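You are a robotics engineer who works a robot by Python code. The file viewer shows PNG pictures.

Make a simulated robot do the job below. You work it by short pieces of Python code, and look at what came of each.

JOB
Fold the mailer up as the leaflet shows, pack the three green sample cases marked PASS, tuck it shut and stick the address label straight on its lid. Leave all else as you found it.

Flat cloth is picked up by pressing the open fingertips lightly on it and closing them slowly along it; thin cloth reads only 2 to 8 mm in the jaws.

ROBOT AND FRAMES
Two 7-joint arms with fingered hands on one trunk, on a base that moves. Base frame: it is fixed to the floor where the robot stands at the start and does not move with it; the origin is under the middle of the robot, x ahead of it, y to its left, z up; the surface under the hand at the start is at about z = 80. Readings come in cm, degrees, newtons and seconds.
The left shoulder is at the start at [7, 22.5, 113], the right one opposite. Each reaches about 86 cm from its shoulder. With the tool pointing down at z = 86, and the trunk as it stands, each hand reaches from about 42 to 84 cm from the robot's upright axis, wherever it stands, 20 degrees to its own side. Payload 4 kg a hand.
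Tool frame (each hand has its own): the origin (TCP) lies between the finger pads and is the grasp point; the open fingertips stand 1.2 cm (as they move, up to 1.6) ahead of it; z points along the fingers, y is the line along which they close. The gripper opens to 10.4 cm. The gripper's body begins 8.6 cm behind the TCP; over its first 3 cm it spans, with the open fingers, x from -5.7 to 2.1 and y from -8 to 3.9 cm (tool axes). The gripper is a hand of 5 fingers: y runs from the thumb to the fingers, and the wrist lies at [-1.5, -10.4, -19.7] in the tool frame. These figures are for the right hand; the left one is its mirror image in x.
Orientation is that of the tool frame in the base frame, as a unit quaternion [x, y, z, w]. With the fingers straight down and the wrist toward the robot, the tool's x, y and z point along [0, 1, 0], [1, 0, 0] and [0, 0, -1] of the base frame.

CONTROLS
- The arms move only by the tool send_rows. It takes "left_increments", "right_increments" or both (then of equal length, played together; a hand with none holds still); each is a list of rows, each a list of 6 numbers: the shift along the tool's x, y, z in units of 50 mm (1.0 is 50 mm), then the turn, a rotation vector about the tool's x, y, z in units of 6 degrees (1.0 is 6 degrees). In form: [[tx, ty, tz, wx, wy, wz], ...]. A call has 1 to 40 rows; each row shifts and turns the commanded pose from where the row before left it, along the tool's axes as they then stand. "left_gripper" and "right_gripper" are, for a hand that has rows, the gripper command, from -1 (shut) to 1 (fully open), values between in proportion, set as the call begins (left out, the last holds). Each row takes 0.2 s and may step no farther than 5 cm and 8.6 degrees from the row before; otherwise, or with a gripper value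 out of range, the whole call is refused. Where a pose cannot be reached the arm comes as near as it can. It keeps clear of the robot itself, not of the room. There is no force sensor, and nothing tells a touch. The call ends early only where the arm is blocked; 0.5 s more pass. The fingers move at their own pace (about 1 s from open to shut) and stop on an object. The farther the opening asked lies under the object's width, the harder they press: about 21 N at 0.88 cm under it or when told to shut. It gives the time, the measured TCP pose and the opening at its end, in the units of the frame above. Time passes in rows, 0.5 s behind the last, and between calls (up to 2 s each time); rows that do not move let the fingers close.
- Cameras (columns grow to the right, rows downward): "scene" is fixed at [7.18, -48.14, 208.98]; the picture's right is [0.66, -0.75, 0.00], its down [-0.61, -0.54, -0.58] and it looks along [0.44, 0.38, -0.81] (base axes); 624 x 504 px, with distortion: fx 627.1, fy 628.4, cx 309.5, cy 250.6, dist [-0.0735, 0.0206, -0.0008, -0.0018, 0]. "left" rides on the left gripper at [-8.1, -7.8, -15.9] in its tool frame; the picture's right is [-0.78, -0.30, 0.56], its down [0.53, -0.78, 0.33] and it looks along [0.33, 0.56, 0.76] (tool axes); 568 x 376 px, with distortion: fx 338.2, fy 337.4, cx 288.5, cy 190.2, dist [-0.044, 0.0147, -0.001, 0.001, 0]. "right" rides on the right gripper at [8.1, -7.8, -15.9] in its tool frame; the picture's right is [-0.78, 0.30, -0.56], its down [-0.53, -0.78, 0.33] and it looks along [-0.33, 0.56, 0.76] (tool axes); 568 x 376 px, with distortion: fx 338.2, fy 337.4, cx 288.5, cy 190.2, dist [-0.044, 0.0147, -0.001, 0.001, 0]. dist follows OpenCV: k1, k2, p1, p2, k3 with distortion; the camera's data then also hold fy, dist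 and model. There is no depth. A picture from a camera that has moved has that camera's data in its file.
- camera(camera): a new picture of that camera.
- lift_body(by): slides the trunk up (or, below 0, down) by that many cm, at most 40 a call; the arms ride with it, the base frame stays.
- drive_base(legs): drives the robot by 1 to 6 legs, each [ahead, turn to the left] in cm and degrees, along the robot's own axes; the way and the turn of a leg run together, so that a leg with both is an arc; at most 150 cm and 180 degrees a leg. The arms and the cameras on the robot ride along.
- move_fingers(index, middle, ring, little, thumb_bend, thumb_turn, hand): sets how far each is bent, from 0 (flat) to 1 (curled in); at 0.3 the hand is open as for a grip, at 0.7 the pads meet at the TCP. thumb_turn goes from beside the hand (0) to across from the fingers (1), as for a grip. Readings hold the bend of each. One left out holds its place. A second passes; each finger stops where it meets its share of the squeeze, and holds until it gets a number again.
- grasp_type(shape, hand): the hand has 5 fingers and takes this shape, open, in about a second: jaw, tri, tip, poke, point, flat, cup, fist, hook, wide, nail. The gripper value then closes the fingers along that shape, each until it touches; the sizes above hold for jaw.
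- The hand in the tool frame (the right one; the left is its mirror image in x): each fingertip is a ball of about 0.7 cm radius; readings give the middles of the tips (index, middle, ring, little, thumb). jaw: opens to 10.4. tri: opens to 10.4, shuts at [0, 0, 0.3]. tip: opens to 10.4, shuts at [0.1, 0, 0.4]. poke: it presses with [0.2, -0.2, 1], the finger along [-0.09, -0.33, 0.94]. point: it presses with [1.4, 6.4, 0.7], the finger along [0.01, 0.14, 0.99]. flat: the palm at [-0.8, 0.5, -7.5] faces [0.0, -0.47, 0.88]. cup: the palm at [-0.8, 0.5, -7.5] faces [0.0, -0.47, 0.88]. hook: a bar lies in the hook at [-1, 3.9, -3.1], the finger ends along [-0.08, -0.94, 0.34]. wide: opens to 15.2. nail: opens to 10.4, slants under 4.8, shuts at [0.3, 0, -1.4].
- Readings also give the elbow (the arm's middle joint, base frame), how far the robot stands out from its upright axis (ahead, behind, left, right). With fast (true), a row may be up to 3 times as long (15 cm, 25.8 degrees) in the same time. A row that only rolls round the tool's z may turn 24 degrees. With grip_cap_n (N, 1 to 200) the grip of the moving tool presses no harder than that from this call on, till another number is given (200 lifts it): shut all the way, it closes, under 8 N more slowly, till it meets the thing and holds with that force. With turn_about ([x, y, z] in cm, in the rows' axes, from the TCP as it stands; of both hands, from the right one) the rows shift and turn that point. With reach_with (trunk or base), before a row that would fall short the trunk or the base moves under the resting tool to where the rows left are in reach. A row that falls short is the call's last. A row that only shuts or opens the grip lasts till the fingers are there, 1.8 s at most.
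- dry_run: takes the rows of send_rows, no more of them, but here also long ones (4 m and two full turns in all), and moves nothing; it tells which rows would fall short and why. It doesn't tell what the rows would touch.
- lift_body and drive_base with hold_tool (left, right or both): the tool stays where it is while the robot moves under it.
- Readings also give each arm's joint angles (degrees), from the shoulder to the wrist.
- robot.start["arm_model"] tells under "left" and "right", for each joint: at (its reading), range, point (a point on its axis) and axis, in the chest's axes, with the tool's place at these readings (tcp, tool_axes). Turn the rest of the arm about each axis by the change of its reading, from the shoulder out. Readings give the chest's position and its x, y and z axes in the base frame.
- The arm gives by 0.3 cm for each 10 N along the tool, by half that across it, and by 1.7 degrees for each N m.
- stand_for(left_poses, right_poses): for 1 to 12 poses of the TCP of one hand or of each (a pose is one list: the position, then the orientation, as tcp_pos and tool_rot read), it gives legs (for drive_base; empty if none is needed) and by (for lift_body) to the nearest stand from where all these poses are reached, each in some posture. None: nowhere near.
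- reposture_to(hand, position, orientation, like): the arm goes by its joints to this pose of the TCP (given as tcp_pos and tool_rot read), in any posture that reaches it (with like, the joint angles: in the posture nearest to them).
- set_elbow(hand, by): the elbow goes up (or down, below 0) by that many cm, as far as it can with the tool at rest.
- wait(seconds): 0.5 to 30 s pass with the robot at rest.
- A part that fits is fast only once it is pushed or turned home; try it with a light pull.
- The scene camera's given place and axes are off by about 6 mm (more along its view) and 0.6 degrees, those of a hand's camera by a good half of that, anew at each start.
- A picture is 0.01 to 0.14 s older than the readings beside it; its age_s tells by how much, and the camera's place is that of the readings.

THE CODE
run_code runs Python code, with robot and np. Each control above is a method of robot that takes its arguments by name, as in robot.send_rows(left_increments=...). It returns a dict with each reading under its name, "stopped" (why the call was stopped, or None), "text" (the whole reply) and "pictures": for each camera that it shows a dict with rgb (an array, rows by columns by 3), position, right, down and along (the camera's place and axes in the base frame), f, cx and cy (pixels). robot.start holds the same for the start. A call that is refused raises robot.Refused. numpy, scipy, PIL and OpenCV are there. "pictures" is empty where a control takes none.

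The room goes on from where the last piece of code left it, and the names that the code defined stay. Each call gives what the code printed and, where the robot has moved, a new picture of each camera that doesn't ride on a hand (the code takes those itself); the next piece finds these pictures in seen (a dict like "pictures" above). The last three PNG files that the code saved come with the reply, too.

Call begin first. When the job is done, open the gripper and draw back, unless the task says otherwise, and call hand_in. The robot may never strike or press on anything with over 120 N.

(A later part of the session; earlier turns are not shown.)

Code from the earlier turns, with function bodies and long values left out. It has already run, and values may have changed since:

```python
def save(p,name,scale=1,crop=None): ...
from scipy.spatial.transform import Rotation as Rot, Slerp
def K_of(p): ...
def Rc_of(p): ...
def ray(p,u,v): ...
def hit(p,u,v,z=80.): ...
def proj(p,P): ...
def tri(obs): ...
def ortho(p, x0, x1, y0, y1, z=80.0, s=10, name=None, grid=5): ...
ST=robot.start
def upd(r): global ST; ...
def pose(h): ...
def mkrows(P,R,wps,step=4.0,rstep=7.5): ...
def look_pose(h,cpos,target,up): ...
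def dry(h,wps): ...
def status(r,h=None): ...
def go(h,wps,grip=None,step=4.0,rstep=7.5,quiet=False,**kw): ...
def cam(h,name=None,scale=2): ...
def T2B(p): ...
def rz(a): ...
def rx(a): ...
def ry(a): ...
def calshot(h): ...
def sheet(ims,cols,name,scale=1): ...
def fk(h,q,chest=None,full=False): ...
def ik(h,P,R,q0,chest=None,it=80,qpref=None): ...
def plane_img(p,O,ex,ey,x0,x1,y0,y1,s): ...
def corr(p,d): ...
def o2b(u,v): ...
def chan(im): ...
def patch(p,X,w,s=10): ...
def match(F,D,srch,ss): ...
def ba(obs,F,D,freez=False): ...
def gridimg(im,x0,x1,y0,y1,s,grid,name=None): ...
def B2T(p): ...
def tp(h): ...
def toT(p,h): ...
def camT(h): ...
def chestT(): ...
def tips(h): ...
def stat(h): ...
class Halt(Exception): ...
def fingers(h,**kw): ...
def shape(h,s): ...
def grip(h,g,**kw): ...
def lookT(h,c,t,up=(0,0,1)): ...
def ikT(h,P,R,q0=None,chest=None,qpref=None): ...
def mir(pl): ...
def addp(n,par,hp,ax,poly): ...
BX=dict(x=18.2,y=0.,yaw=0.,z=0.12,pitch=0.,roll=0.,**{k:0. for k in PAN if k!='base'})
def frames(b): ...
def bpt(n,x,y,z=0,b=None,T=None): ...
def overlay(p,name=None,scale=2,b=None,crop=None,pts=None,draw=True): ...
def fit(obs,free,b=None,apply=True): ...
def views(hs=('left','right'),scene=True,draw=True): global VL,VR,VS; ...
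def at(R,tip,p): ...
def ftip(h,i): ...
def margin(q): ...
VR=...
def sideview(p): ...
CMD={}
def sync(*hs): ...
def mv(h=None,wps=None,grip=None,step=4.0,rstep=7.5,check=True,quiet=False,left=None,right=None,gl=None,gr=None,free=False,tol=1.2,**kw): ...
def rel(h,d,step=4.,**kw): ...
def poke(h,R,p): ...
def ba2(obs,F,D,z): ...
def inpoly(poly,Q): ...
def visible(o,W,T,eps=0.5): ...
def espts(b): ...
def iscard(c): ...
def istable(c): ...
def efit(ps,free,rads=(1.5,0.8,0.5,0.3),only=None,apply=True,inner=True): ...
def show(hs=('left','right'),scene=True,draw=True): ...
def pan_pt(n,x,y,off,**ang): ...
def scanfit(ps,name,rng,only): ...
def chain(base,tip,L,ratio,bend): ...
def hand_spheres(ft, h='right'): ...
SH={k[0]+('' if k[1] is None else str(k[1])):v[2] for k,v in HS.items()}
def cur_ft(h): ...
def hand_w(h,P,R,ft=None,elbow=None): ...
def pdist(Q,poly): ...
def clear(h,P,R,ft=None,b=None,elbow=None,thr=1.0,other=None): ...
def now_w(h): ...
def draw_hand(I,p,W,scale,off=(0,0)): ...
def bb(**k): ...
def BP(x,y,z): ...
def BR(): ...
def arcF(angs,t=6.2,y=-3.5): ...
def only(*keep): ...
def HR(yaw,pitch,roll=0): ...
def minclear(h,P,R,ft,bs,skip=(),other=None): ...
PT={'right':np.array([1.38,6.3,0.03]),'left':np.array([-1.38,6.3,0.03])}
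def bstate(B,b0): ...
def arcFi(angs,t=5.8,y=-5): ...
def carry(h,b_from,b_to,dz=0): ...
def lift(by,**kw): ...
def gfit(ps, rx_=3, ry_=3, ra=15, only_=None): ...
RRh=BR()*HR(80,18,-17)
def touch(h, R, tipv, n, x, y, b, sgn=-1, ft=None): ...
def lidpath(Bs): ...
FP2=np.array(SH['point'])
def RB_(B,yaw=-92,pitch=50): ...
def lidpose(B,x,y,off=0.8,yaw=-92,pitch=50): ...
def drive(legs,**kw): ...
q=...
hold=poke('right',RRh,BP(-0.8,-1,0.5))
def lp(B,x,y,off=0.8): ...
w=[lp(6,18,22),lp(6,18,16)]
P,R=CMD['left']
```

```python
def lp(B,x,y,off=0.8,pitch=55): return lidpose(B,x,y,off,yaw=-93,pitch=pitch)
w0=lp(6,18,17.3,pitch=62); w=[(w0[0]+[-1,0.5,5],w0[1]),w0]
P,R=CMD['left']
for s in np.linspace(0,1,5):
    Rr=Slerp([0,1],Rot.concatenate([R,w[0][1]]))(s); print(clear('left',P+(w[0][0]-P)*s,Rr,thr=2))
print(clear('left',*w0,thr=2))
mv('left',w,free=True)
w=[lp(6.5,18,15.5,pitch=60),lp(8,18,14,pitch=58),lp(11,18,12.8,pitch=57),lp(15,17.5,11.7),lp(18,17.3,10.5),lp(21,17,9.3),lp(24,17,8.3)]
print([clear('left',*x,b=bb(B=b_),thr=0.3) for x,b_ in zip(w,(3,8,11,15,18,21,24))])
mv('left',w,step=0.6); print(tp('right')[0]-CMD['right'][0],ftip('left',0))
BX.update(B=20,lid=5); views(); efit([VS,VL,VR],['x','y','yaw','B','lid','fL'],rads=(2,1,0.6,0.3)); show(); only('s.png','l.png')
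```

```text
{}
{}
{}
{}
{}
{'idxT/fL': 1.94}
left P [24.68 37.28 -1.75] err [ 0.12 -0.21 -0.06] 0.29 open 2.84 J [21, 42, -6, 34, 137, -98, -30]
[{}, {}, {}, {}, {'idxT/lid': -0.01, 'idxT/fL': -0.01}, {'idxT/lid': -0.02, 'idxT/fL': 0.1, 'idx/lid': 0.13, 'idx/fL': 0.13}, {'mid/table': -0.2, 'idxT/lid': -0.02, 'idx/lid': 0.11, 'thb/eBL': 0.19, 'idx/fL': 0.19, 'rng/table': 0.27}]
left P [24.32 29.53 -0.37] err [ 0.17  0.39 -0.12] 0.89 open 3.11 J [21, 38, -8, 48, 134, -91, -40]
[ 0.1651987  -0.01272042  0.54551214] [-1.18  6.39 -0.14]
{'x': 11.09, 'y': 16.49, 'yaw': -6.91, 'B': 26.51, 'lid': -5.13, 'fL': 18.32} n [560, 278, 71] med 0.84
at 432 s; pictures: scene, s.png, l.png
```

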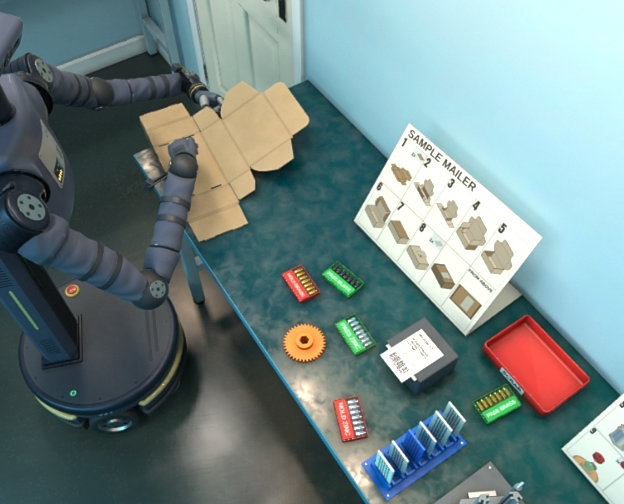

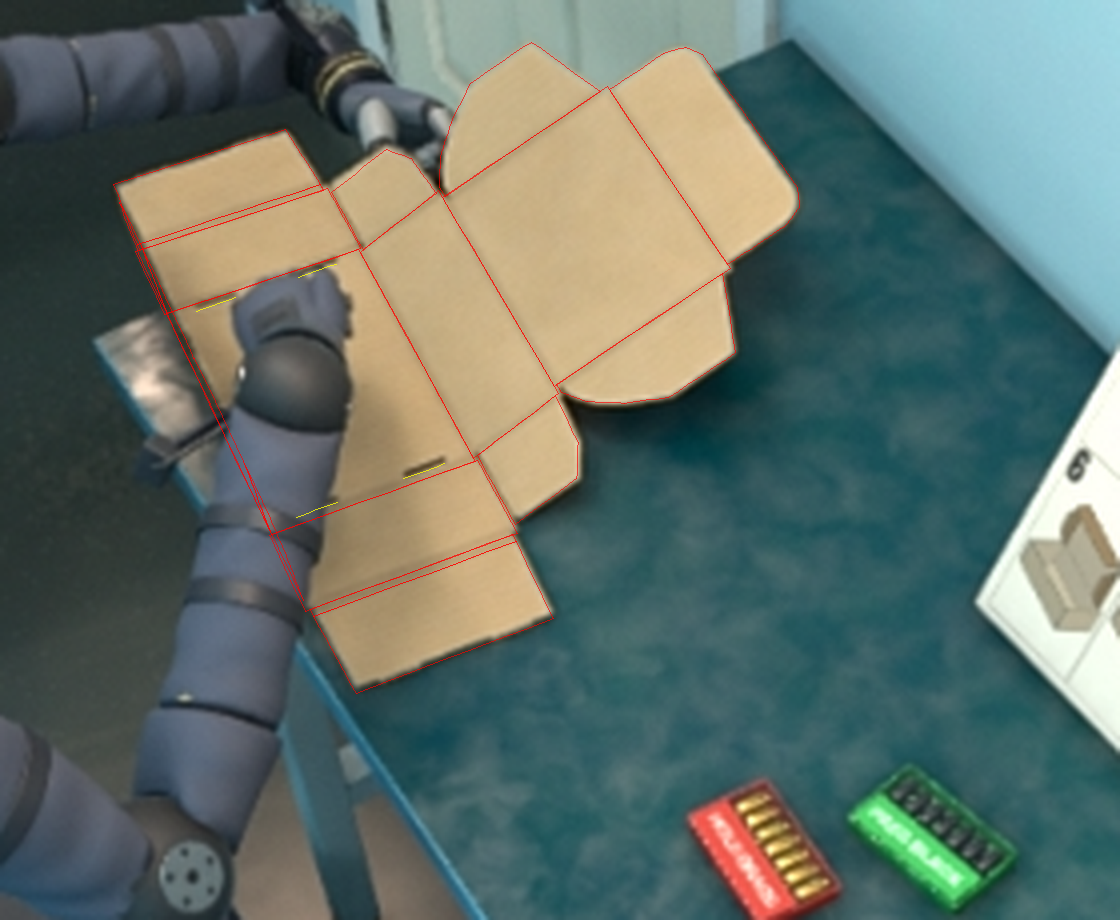

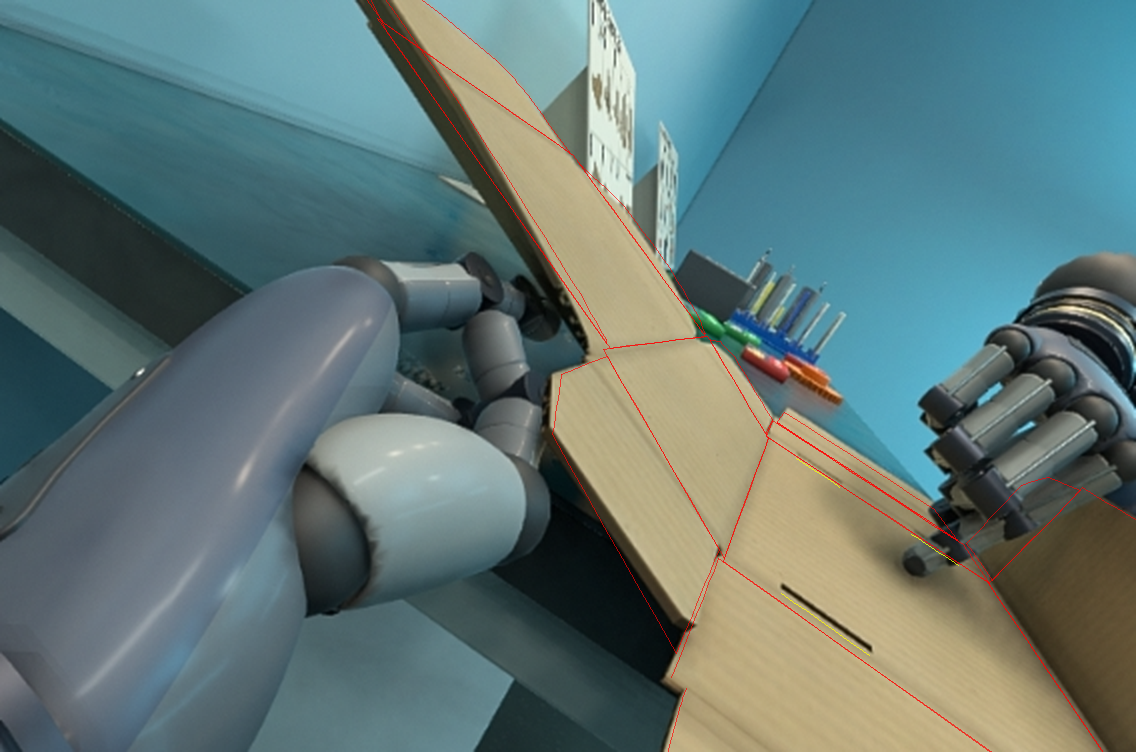

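```python
def loc(n,P,b=None):
    R,t=frames(b or BX)[n]; return R.T@(np.array(P)-t)
b=efit([VS,VL,VR],['x','y','z','yaw','pitch','roll','B','lid','fL'],rads=(0.8,0.5,0.3),apply=False)
print(loc('lid',tips('left')[0],b).round(2),loc('lid',tips('left')[0]).round(2))
BX.update(x=b['x'],y=b['y'],yaw=b['yaw'])
```

```text
{'x': 11.03, 'y': 16.28, 'z': 0.25, 'yaw': -7.1, 'pitch': -0.31, 'roll': -0.7, 'B': 25.1, 'lid': -4.33, 'fL': 19.54} n [555, 337, 63] med 0.67
[16.7  11.79 -1.07] [16.72 11.56 -1.18]
at 432 s; pictures: none, as the robot has not moved
```

```python
def lp(B,x=16.7,y=11.5,off=0.85,pitch=55): 
    R=BR()*ry(90-B)*HR(-88,pitch); return (at(R,PT['left'],pan_pt('B',x,y,-off,B=B,)),R)
print(CMD['left'][0].round(2),lp(24)[0].round(2))
print([clear('left',*lp(B),b=bb(B=B,lid=0),thr=0.5) for B in (30,65,110)])
mv('left',[lp(B) for B in range(28,69,4)]); print(tp('right')[0]-CMD['right'][0],ftip('left',0))
BX.update(B=64,lid=3); SC=(110,40,390,280); views(); efit([VS,VL,VR],['x','y','yaw','B','lid','fL'],rads=(2,1,0.6,0.3)); show(); only('s.png','l.png')
print(loc('lid',tips('left')[0]).round(2))
```

```text
[24.14 29.15 -0.25] [24.86 29.86 -0.13]
[{'thb/eBL': 0.22, 'thbT/eBL': 0.27}, {'thb/eBL': 0.22, 'thbT/eBL': 0.27}, {'thb/eBL': 0.22, 'thbT/eBL': 0.27}]
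left P [23.95 30.08  3.18] err [0.22 0.07 0.01] 0.49 open 3.18 J [17, 41, 1, 63, 130, -92, -71]
[ 0.09177087 -0.08488935  0.44551214] [-1.08  6.2  -0.04]
{'x': 11.14, 'y': 16.44, 'yaw': -6.86, 'B': 65.63, 'lid': 0.18, 'fL': 19.55} n [526, 366, 70] med 0.53
[16.79 11.51 -0.96]
at 435 s; pictures: scene, s.png, l.png
```

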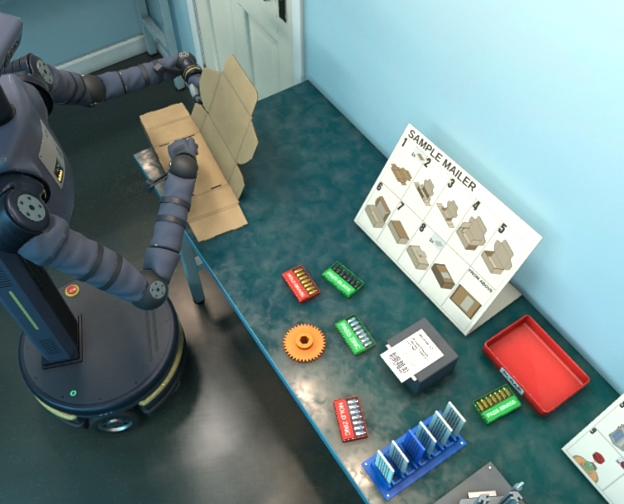

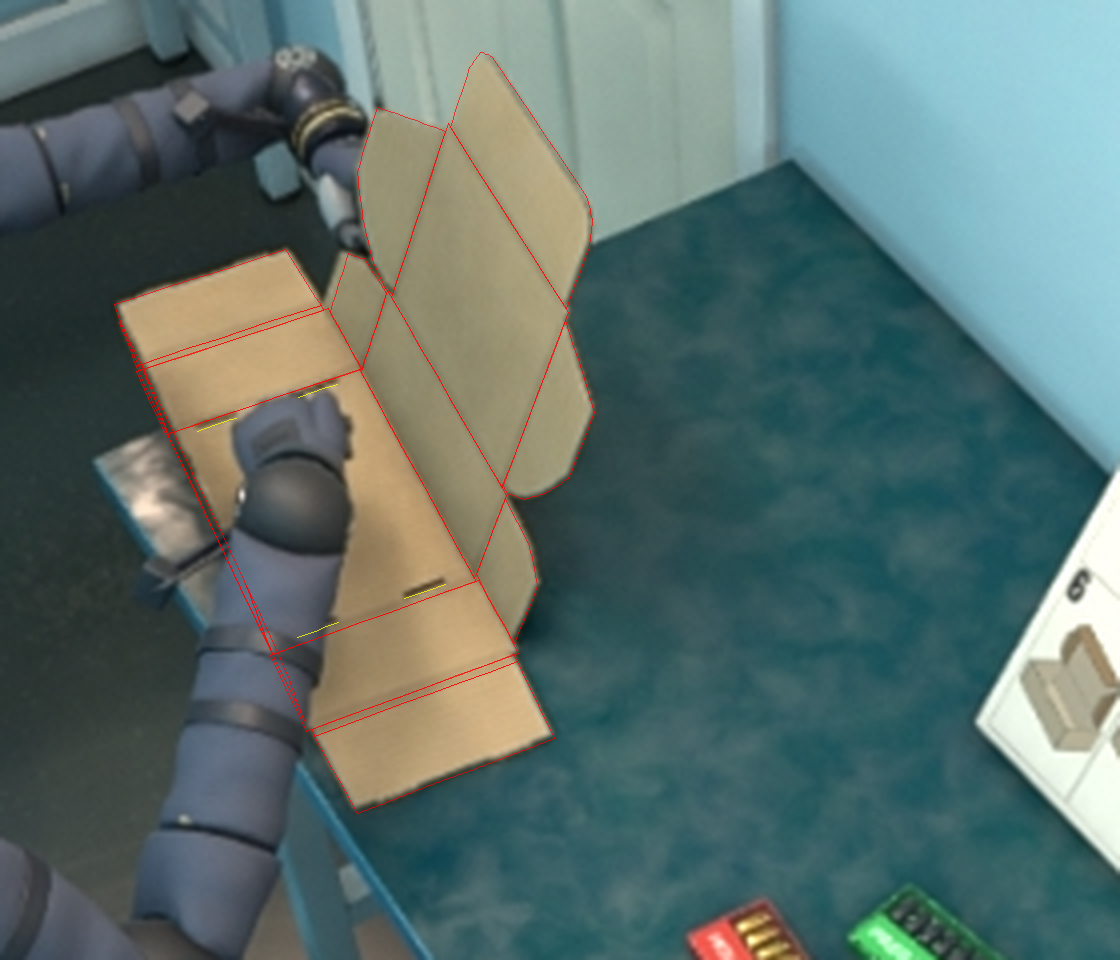

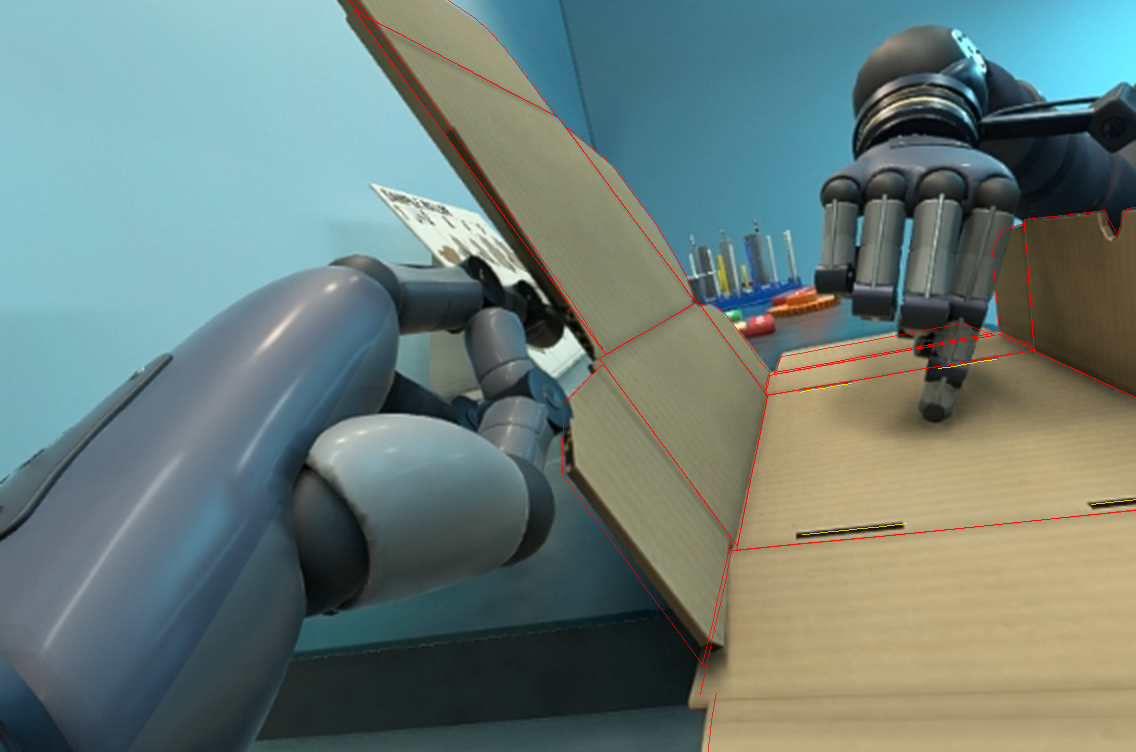

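```python
print(clear('right',*tp('right'),b=bb(B=112,lid=7),elbow=B2T(ST['right_elbow']),thr=2.5))
mv('left',[lp(B) for B in range(72,101,4)])
BX.update(B=98,lid=3); views(); efit([VS,VL,VR],['x','y','yaw','B','lid','fL'],rads=(1.5,1,0.6,0.3)); print(loc('lid',tips('left')[0]).round(2))
print(clear('right',*tp('right'),b=bb(B=112,lid=BX['lid']+2),elbow=B2T(ST['right_elbow']),thr=2.5)); show(); only('s.png','l.png')
```

```text
{'wrist/fR': -1.27, 'palm/lid': -0.3, 'lit/lid': -0.05, 'idxT/base': 0.01, 'flange/fR': 0.18, 'flange/lid': 0.2, 'idxT/table': 0.21, 'idx/base': 1.44, 'rng/lid': 1.57, 'litT/lid': 1.61, 'idx/table': 1.64, 'arm/fR': 1.7, 'wrist/lid': 1.71, 'lit/B': 1.75, 'palm/fR': 1.89, 'thb/base': 1.98, 'thbT/base': 2.03, 'litT/B': 2.11, 'thb/table': 2.18, 'thbT/table': 2.23, 'wrist/tuck': 2.29}
left P [21.73 30.63  4.51] err [ 0.09  0.17 -0.05] 0.31 open 3.17 J [7, 40, 11, 76, 129, -92, -97]
{'x': 11.17, 'y': 16.46, 'yaw': -6.88, 'B': 104.89, 'lid': -12.5, 'fL': 15.61} n [276, 240, 70] med 0.51
[16.8  11.73 -1.44]
{'idxT/base': -0.07, 'idxT/table': 0.13, 'idx/base': 1.35, 'palm/lid': 1.38, 'idx/table': 1.55, 'lit/lid': 1.56, 'lit/B': 1.8, 'thb/base': 1.87, 'thbT/base': 1.92, 'thb/table': 2.07, 'thbT/table': 2.12, 'litT/B': 2.18, 'litT/lid': 2.18, 'wrist/fR': 2.42}
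at 437 s; pictures: scene, s.png, l.png
```

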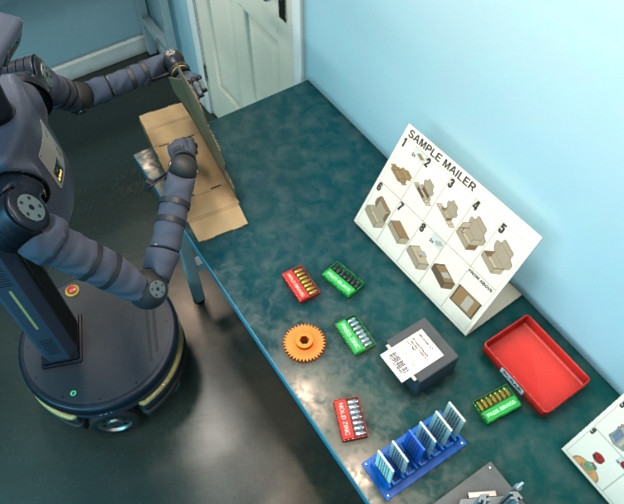

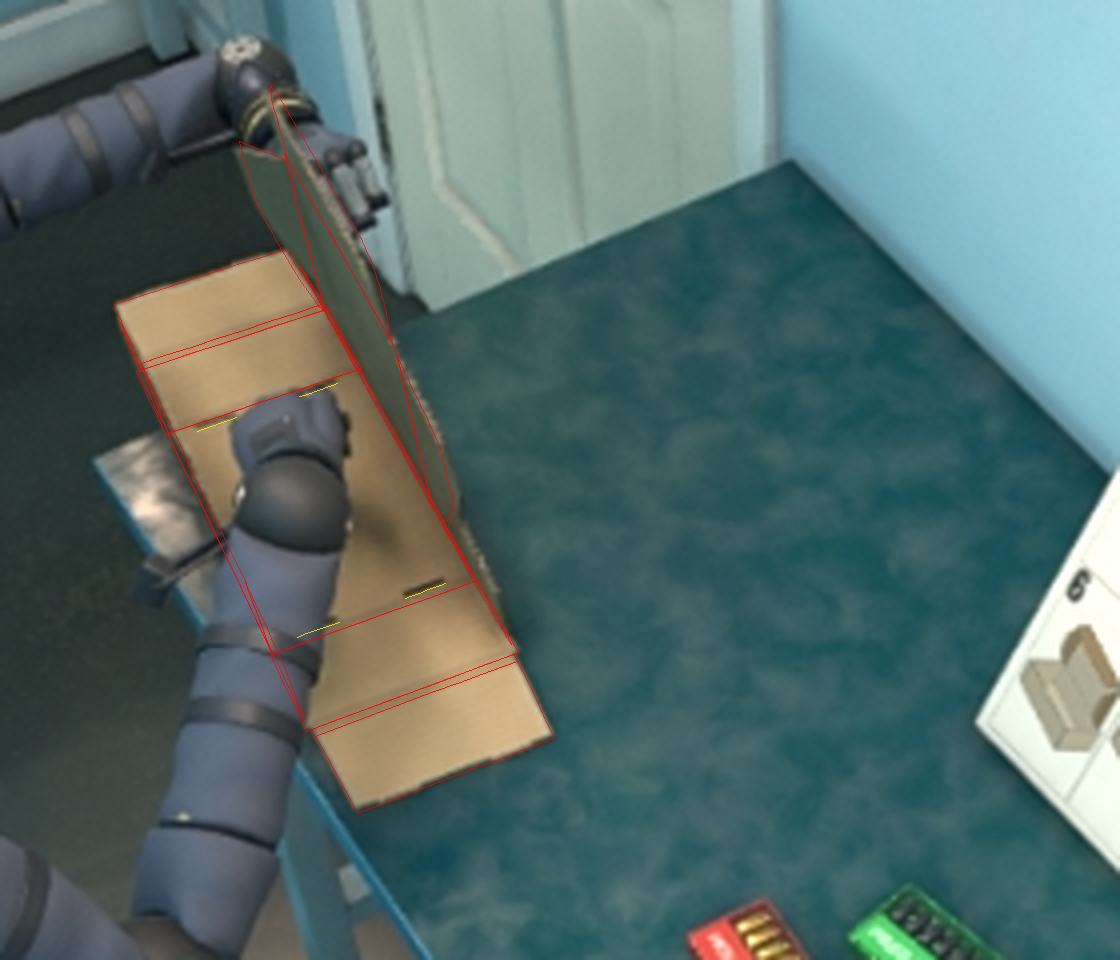

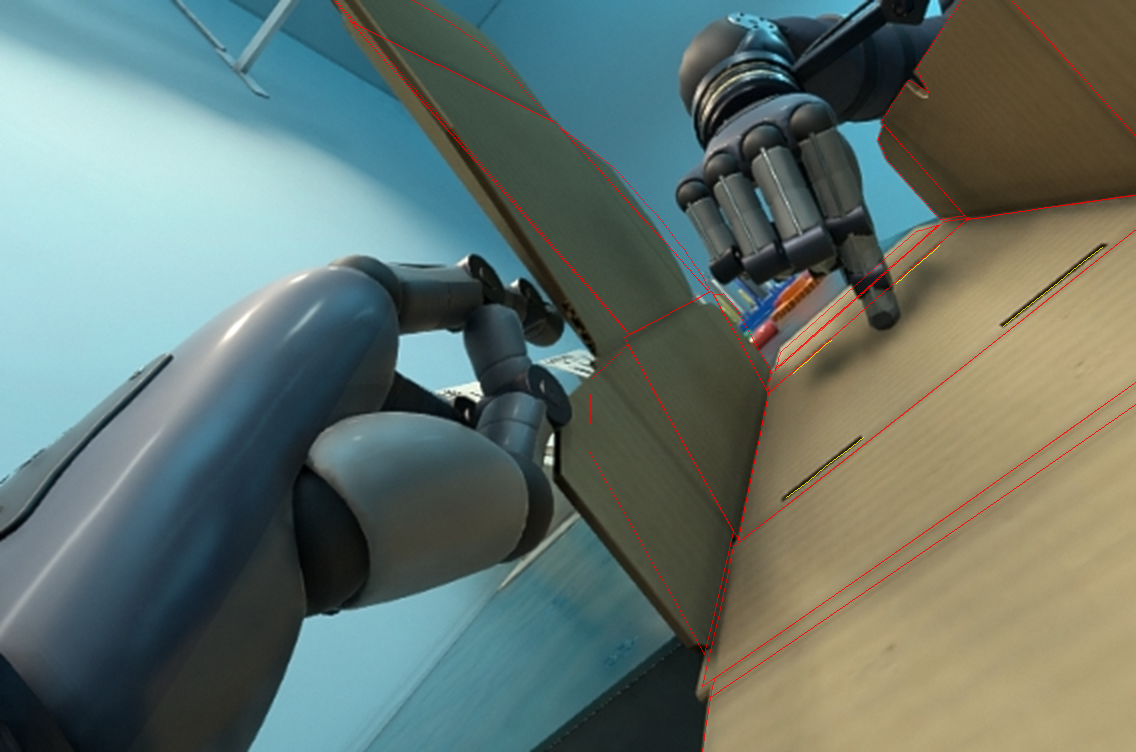

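```python
mv('left',[lp(B) for B in (104,108,111,113)]); upd(robot.wait(seconds=25))
BX.update(B=110,lid=2,fL=20); VL=camT('left'); overlay(VL,'l0.png')
mv('left',[lp(B) for B in range(107,70,-6)]); upd(robot.wait(seconds=1))
BX.update(B=85,lid=0,fL=18); views(); efit([VS,VL,VR],['B'],rads=(2,1,0.6,0.3)); show(); only('s.png','l.png','l0.png')
```

```text
left P [20.75 30.64  4.84] err [0.11 0.03 0.09] 0.55 open 3.12 J [4, 38, 15, 80, 128, -93, -107]
left P [23.69 30.26  3.4 ] err [0.04 0.02 0.05] 0.23 open 2.86 J [16, 42, 2, 64, 130, -92, -74]
{'B': 83.92} n [309, 254, 56] med 0.5
at 466 s; pictures: scene, l0.png, s.png, l.png
```

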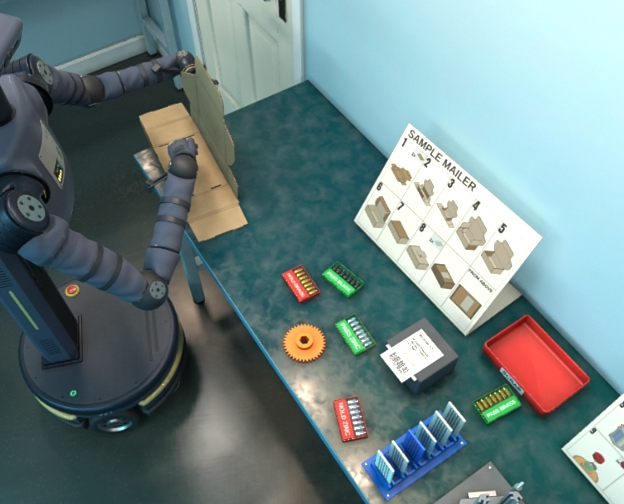

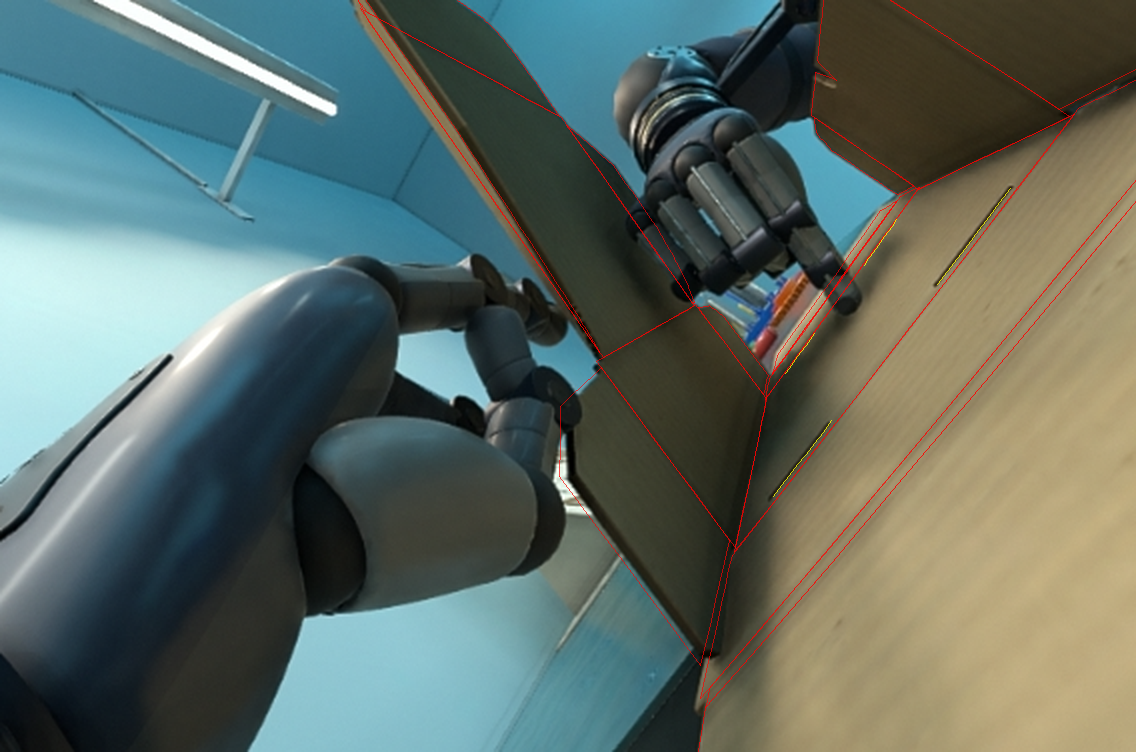

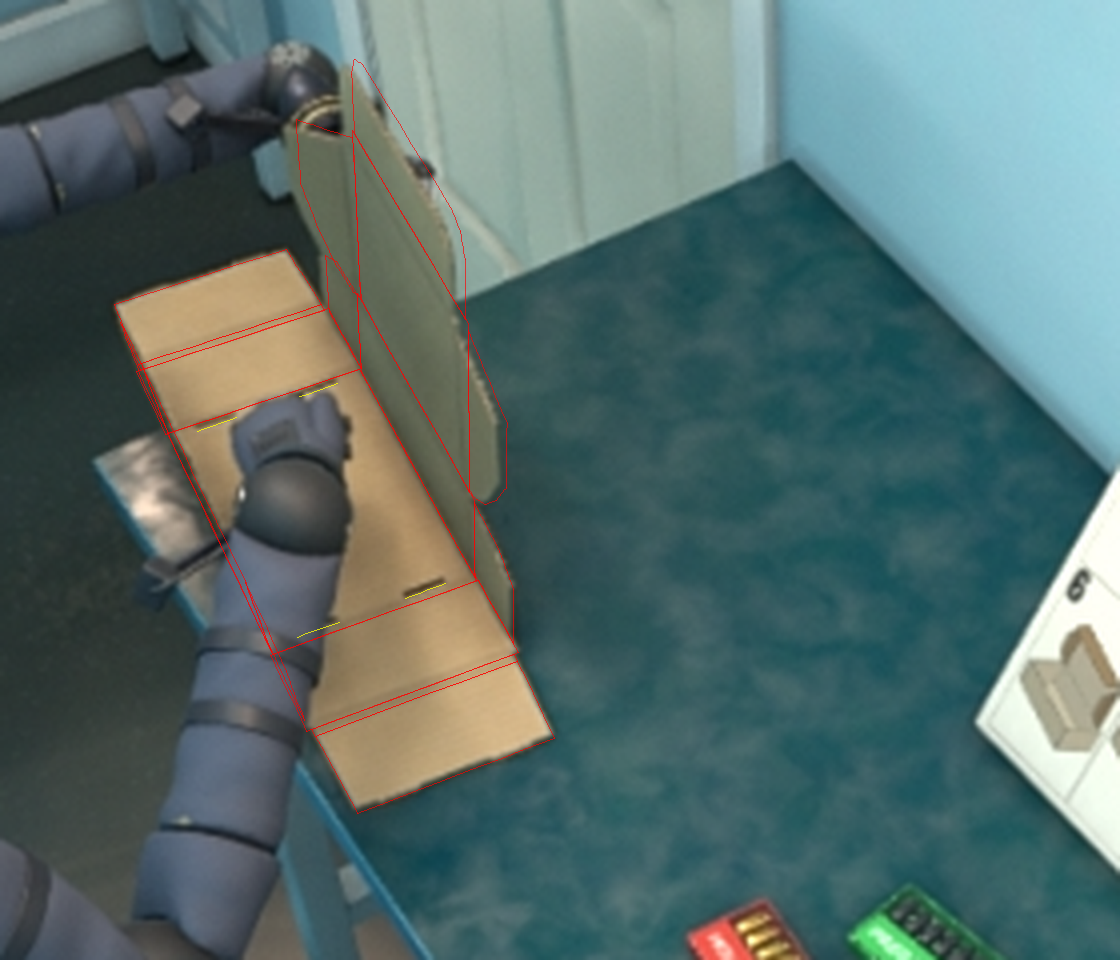

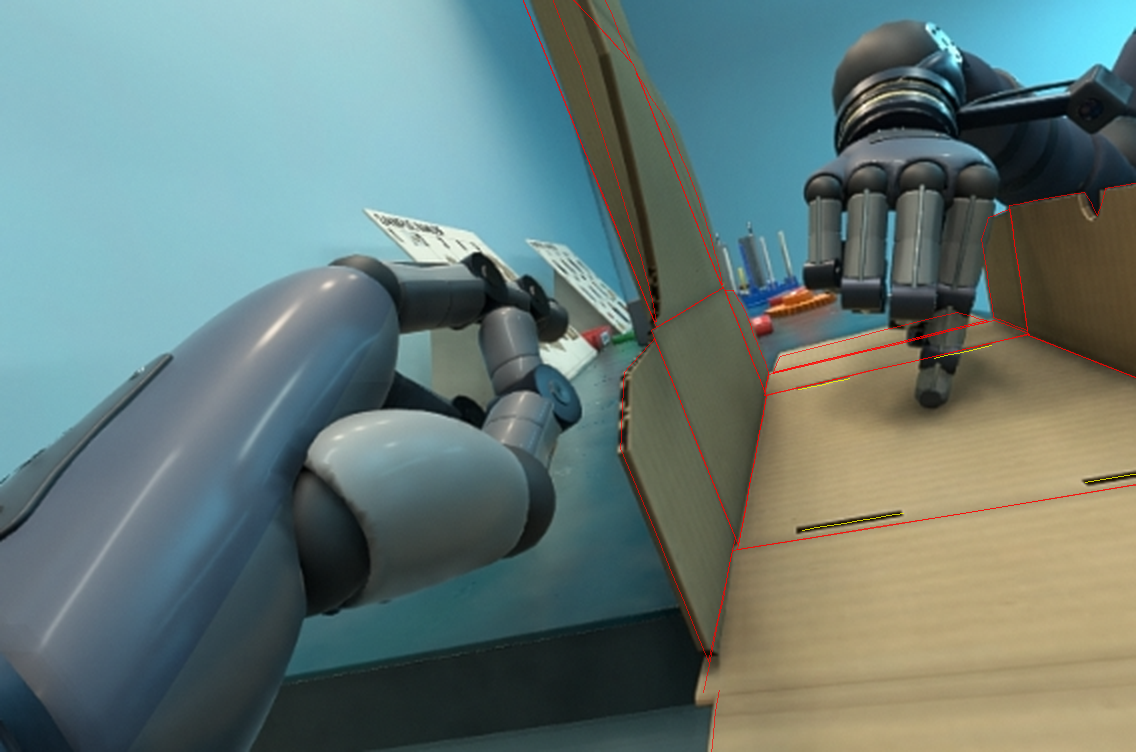

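```python
BX.update(B=85,lid=1,fL=21)
def touch(h,R,tipv,n,x,y,b,sgn=-1,ft=None,off=1.6):
    for it in range(7):
        P=at(R,tipv,bpt(n,x,y,sgn*off,b=b)); c=[v for k,v in clear(h,P,R,ft,b,thr=4).items() if k.endswith('/'+n)]
        off=max(0.8,off-min(c)*0.9)
    return at(R,tipv,bpt(n,x,y,sgn*off,b=b)),off
def ppath(h,R,tipv,n,x,y,angs,key=None,sgn=-1,ft=None,rep=True,extra={},thr=1.0):
    out=[];q=None; oth=now_w('left' if h=='right' else 'right'); worst={}; mg=999
    for a in angs:
        b=bb(**{key or n:a},**extra); Ra=R(a) if callable(R) else R
        P,off=touch(h,Ra,tipv,n,x,y,b,sgn,ft); out.append((P,Ra))
        if rep:
            q,e1,e2=ikT(h,P,Ra,q); mg=min(mg,margin(q) if e1<0.2 else -e1)
            for k,v in clear(h,P,Ra,ft,b,elbow=fk(h,q,chestT(),True)[2][3],thr=thr,other=oth).items():
                if k not in worst or v<worst[k][0]: worst[k]=(v,a)
    if rep: print(n,'margin',round(mg,1),dict(sorted(worst.items(),key=lambda x:x[1])))
    return out
for yaw,pitch in ((-85,38),(-75,38),(-95,38)):
    R=BR()*HR(yaw,pitch); print(yaw,pitch)
    ppath('left',R,PT['left'],'eBL',11.9,16.3,range(0,121,20))
    ppath('left',R,PT['left'],'eFL',-11.9,16.3,range(0,121,20))
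    ppath('left',R,PT['left'],'fL',23.5,15.3,(25,5,-15),sgn=1)
```

```text
-85 38
eBL margin 23.3 {'idx/eBL': (0.0, 0), 'idxT/eBL': (0.0, 20)}
eFL margin 22.8 {'idx/eFL': (0.0, 0), 'idxT/eFL': (0.0, 80)}
fL margin 24.3 {'idx/fL': (0.0, 25), 'idxT/fL': (0.04, -15)}
-75 38
eBL margin 30.3 {'idx/eBL': (-0.0, 0), 'idxT/eBL': (0.0, 20)}
eFL margin 25.3 {'idxT/eFL': (0.0, 60), 'idx/eFL': (0.15, 0)}
fL margin 31.3 {'idx/fL': (-0.0, 25), 'idxT/fL': (0.03, -15)}
-95 38
eBL margin 15.7 {'idxT/eBL': (0.0, 0), 'idx/eBL': (0.07, 0)}
eFL margin 20.3 {'idx/eFL': (-0.0, 0), 'idxT/eFL': (0.0, 80)}
fL margin 16.8 {'idx/fL': (-0.0, 25), 'idxT/fL': (0.04, -15)}
at 466 s; pictures: none, as the robot has not moved
```

```python
def tcheck(h,wps,ft=None,thr=0.5,start=None,b=None):
    P,R=start or CMD[h]; oth=now_w('left' if h=='right' else 'right'); worst={}
    for j,w in enumerate(wps):
        P2,R2=np.array(w[0],float),w[1]; n=max(2,int(max(np.linalg.norm(P2-P)/0.8,np.degrees((R.inv()*R2).magnitude())/4))); rv=(R.inv()*R2).as_rotvec()
        for s in np.linspace(0,1,n+1)[1:]:
            for k,v in clear(h,P+(P2-P)*s,R*Rot.from_rotvec(rv*s),ft,b,thr=thr,other=oth).items():
                if k not in worst or v<worst[k][0]: worst[k]=(v,j,round(float(s),1))
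        P,R=P2,R2
    return dict(sorted(worst.items(),key=lambda x:x[1]))
def safe(h,wps,lim=0.25,ft=None,**kw):
    c=tcheck(h,wps,ft)
    if c and min(v[0] for v in c.values())<lim: print('CLASH',c); raise Halt('clearance')
    return mv(h,wps,free=True,**kw)
def tipw(h,R,p,tv=None): return (at(R,PT[h] if tv is None else tv,BP(*p)),R)
RE=BR()*HR(-85,38)
safe('left',[tipw('left',CMD['left'][1],(12,15,7)),tipw('left',RE,(11.5,16.5,4.6)),tipw('left',RE,(9.8,16.3,4.5))])
mv('left',ppath('left',RE,PT['left'],'eBL',11.9,16.3,list(range(0,111,8))+[110,115],rep=False))
upd(robot.wait(seconds=15)); BX['eBL']=113; VL=camT('left'); overlay(VL,'l0.png')
mv('left',ppath('left',RE,PT['left'],'eBL',11.9,16.3,range(105,59,-9),rep=False)); rel('left',[0,3,2],free=True)
BX['eBL']=88; views(); only('s.png','l.png','l0.png')
```

```text
left P [24.51 36.58  0.85] err [0.12 0.18 0.21] 0.32 open 2.86 J [11, 50, 4, 69, 122, -90, -90]
left P [16.8  30.77  1.1 ] err [-0.02 -0.12 -0.05] 0.24 open 2.83 J [-8, 47, 12, 94, 122, -78, -83]
left P [18.33 35.13  1.  ] err [ 0.03 -0.19 -0.07] 0.24 open 2.87 J [-7, 50, 14, 86, 125, -84, -87]
left P [18.31 38.32  2.96] err [ 0.01  0.   -0.11] 0.45 open 2.87 J [-9, 52, 18, 85, 127, -87, -87]
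at 489 s; pictures: scene, l0.png, s.png, l.png
```

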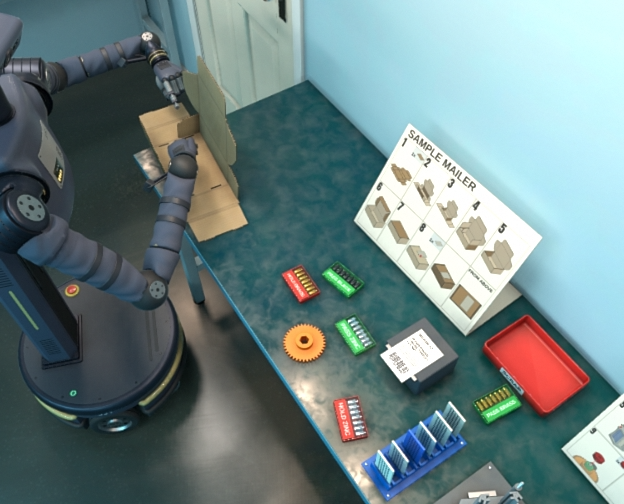

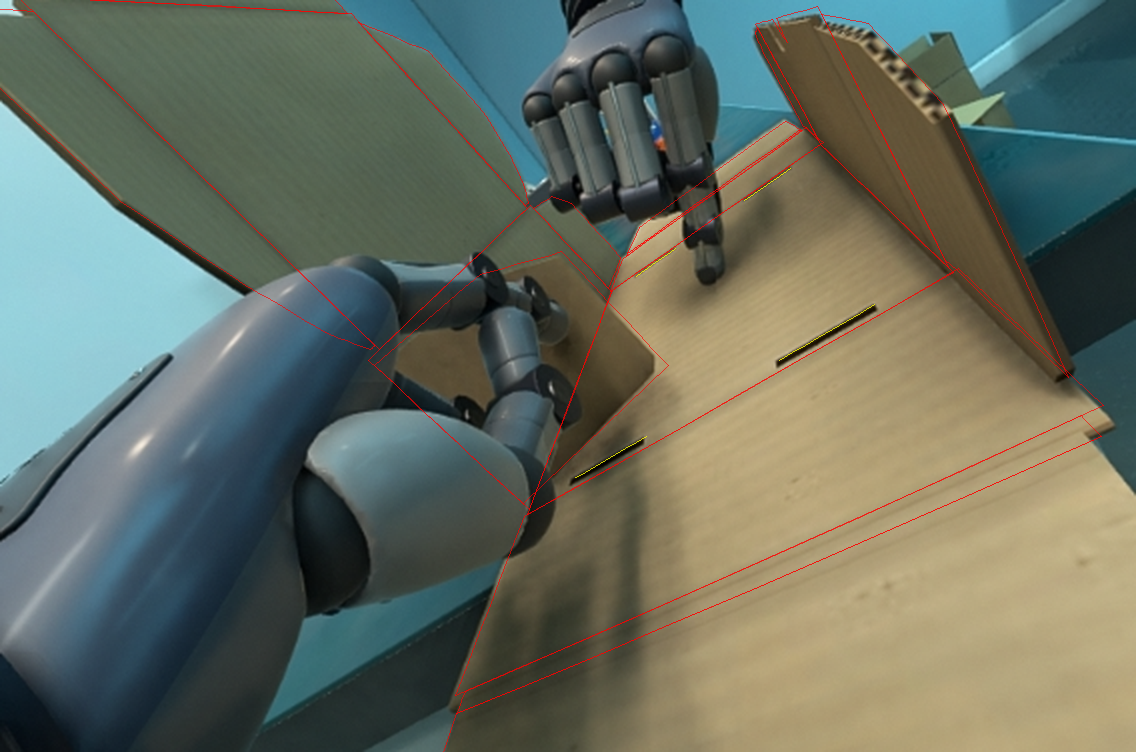

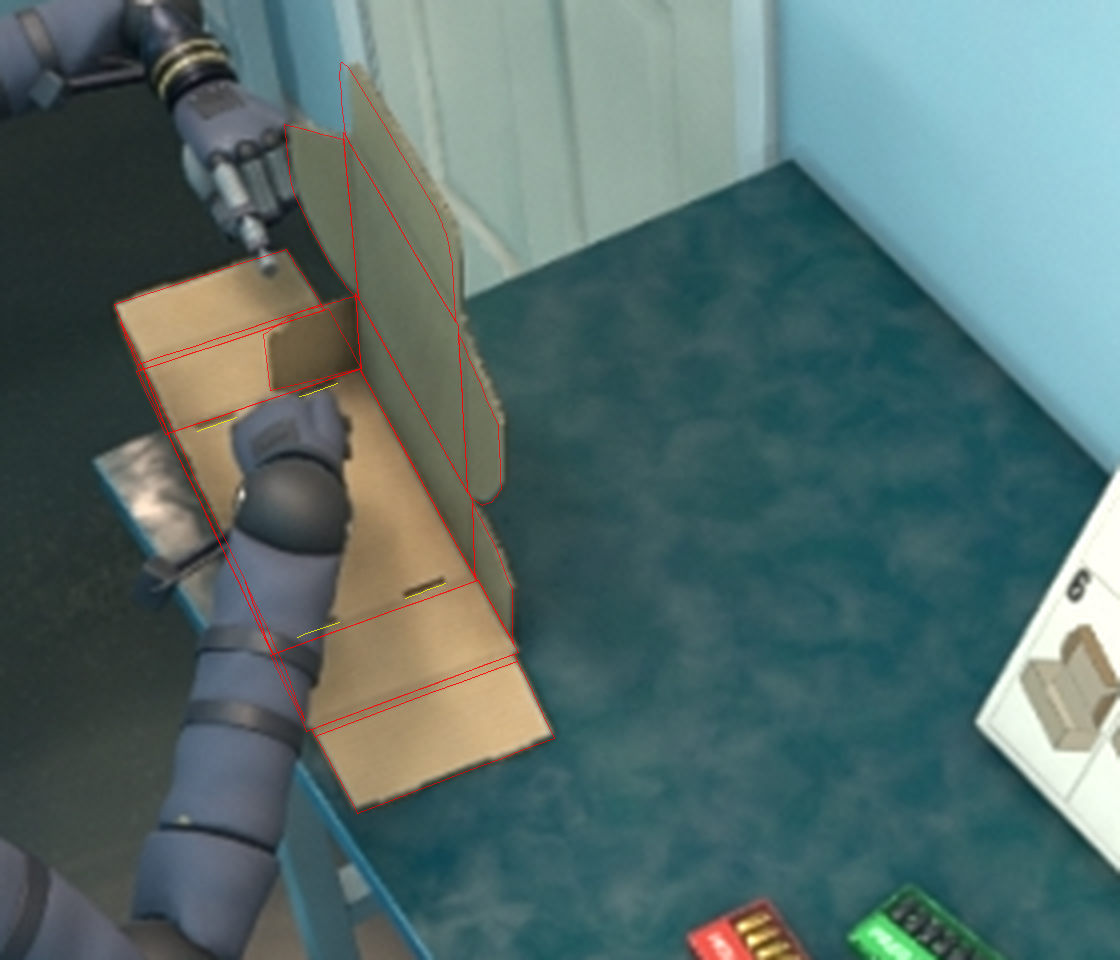

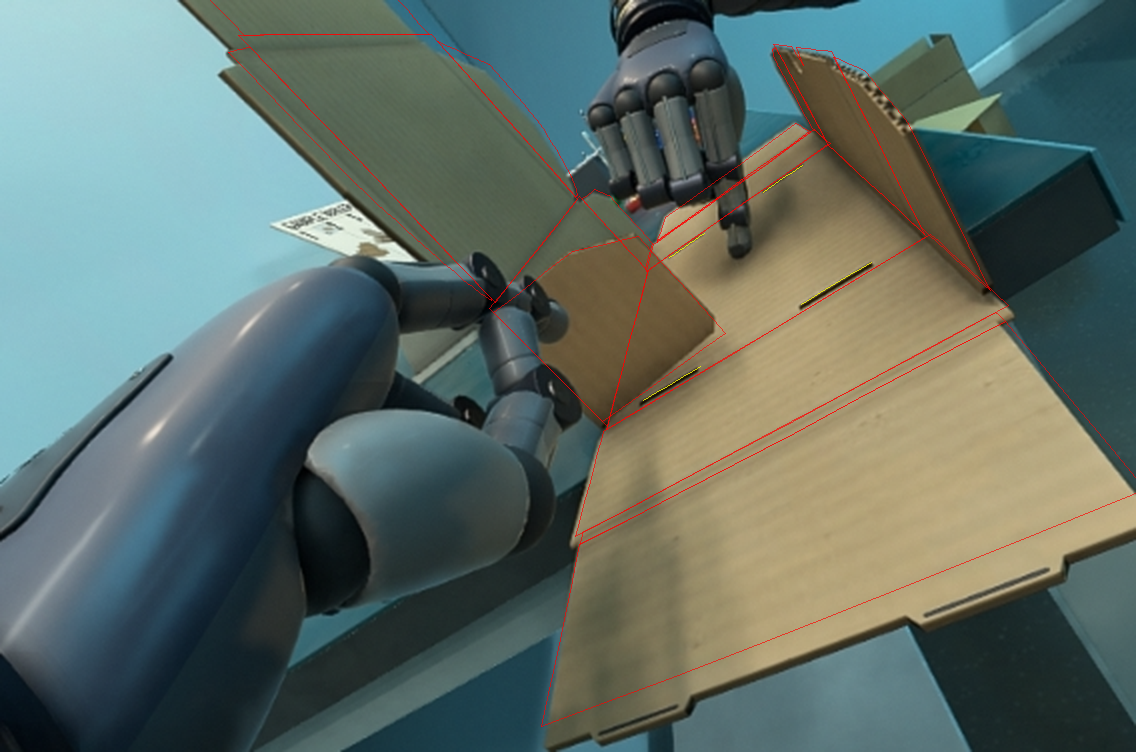

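```python
BX.update(oL=-3,lid=0)
w=ppath('left',RE,PT['left'],'fL',23.5,15.3,(35,28,21,14,7,0,-7,-13),sgn=1,rep=False)
safe('left',[tipw('left',RE,(3,19,10)),(w[0][0]+[-0.5,2,0],RE),w[0]])
mv('left',w[1:]); upd(robot.wait(seconds=4)); mv('left',w[::-1][1:6]); BX['fL']=2
safe('left',[tipw('left',RE,(2,20,14)),tipw('left',RE,(-10,21,10)),tipw('left',RE,(-10.5,16.5,4.6)),tipw('left',RE,(-9.8,16.3,4.5))])
VL=camT('left'); overlay(VL,'l0.png')
mv('left',ppath('left',RE,PT['left'],'eFL',-11.9,16.3,list(range(0,111,8))+[110,115],rep=False))
upd(robot.wait(seconds=15))
mv('left',ppath('left',RE,PT['left'],'eFL',-11.9,16.3,range(105,59,-9),rep=False)); BX['eFL']=88
safe('left',[(at(BR()*HR(-85,15),PT['left'],BP(1,14,12)),BR()*HR(-85,15))])
views(); only('s.png','l.png','l0.png')
```

```text
left P [18.7  34.08 12.75] err [-0.05 -0.    0.09] 0.24 open 2.87 J [-6, 59, 19, 97, 131, -80, -72]
left P [23.54 35.56 12.18] err [-0.04  0.01 -0.08] 0.31 open 2.87 J [9, 59, 8, 84, 130, -85, -76]
left P [20.37 34.93 12.56] err [ 0.12 -0.16  0.02] 0.31 open 2.87 J [-2, 59, 16, 92, 132, -82, -74]
left P [ 5.1  38.8   0.64] err [ 0.17  0.05 -0.  ] 0.31 open 2.87 J [-34, 37, 38, 105, 122, -90, -88]
left P [11.04 32.06  1.39] err [-0.04  0.49  0.34] 1.15 open 2.67 J [-20, 40, 24, 104, 119, -82, -82]
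left P [10.71 36.27  0.98] err [ 0.01  0.04 -0.01] 0.3 open 2.86 J [-23, 41, 29, 100, 121, -87, -85]
left P [15.33 36.21 10.3 ] err [-0.08 -0.07 -0.1 ] 0.4 open 2.86 J [-15, 64, 26, 110, 114, -82, -60]
at 521 s; pictures: scene, l0.png, s.png, l.png
```

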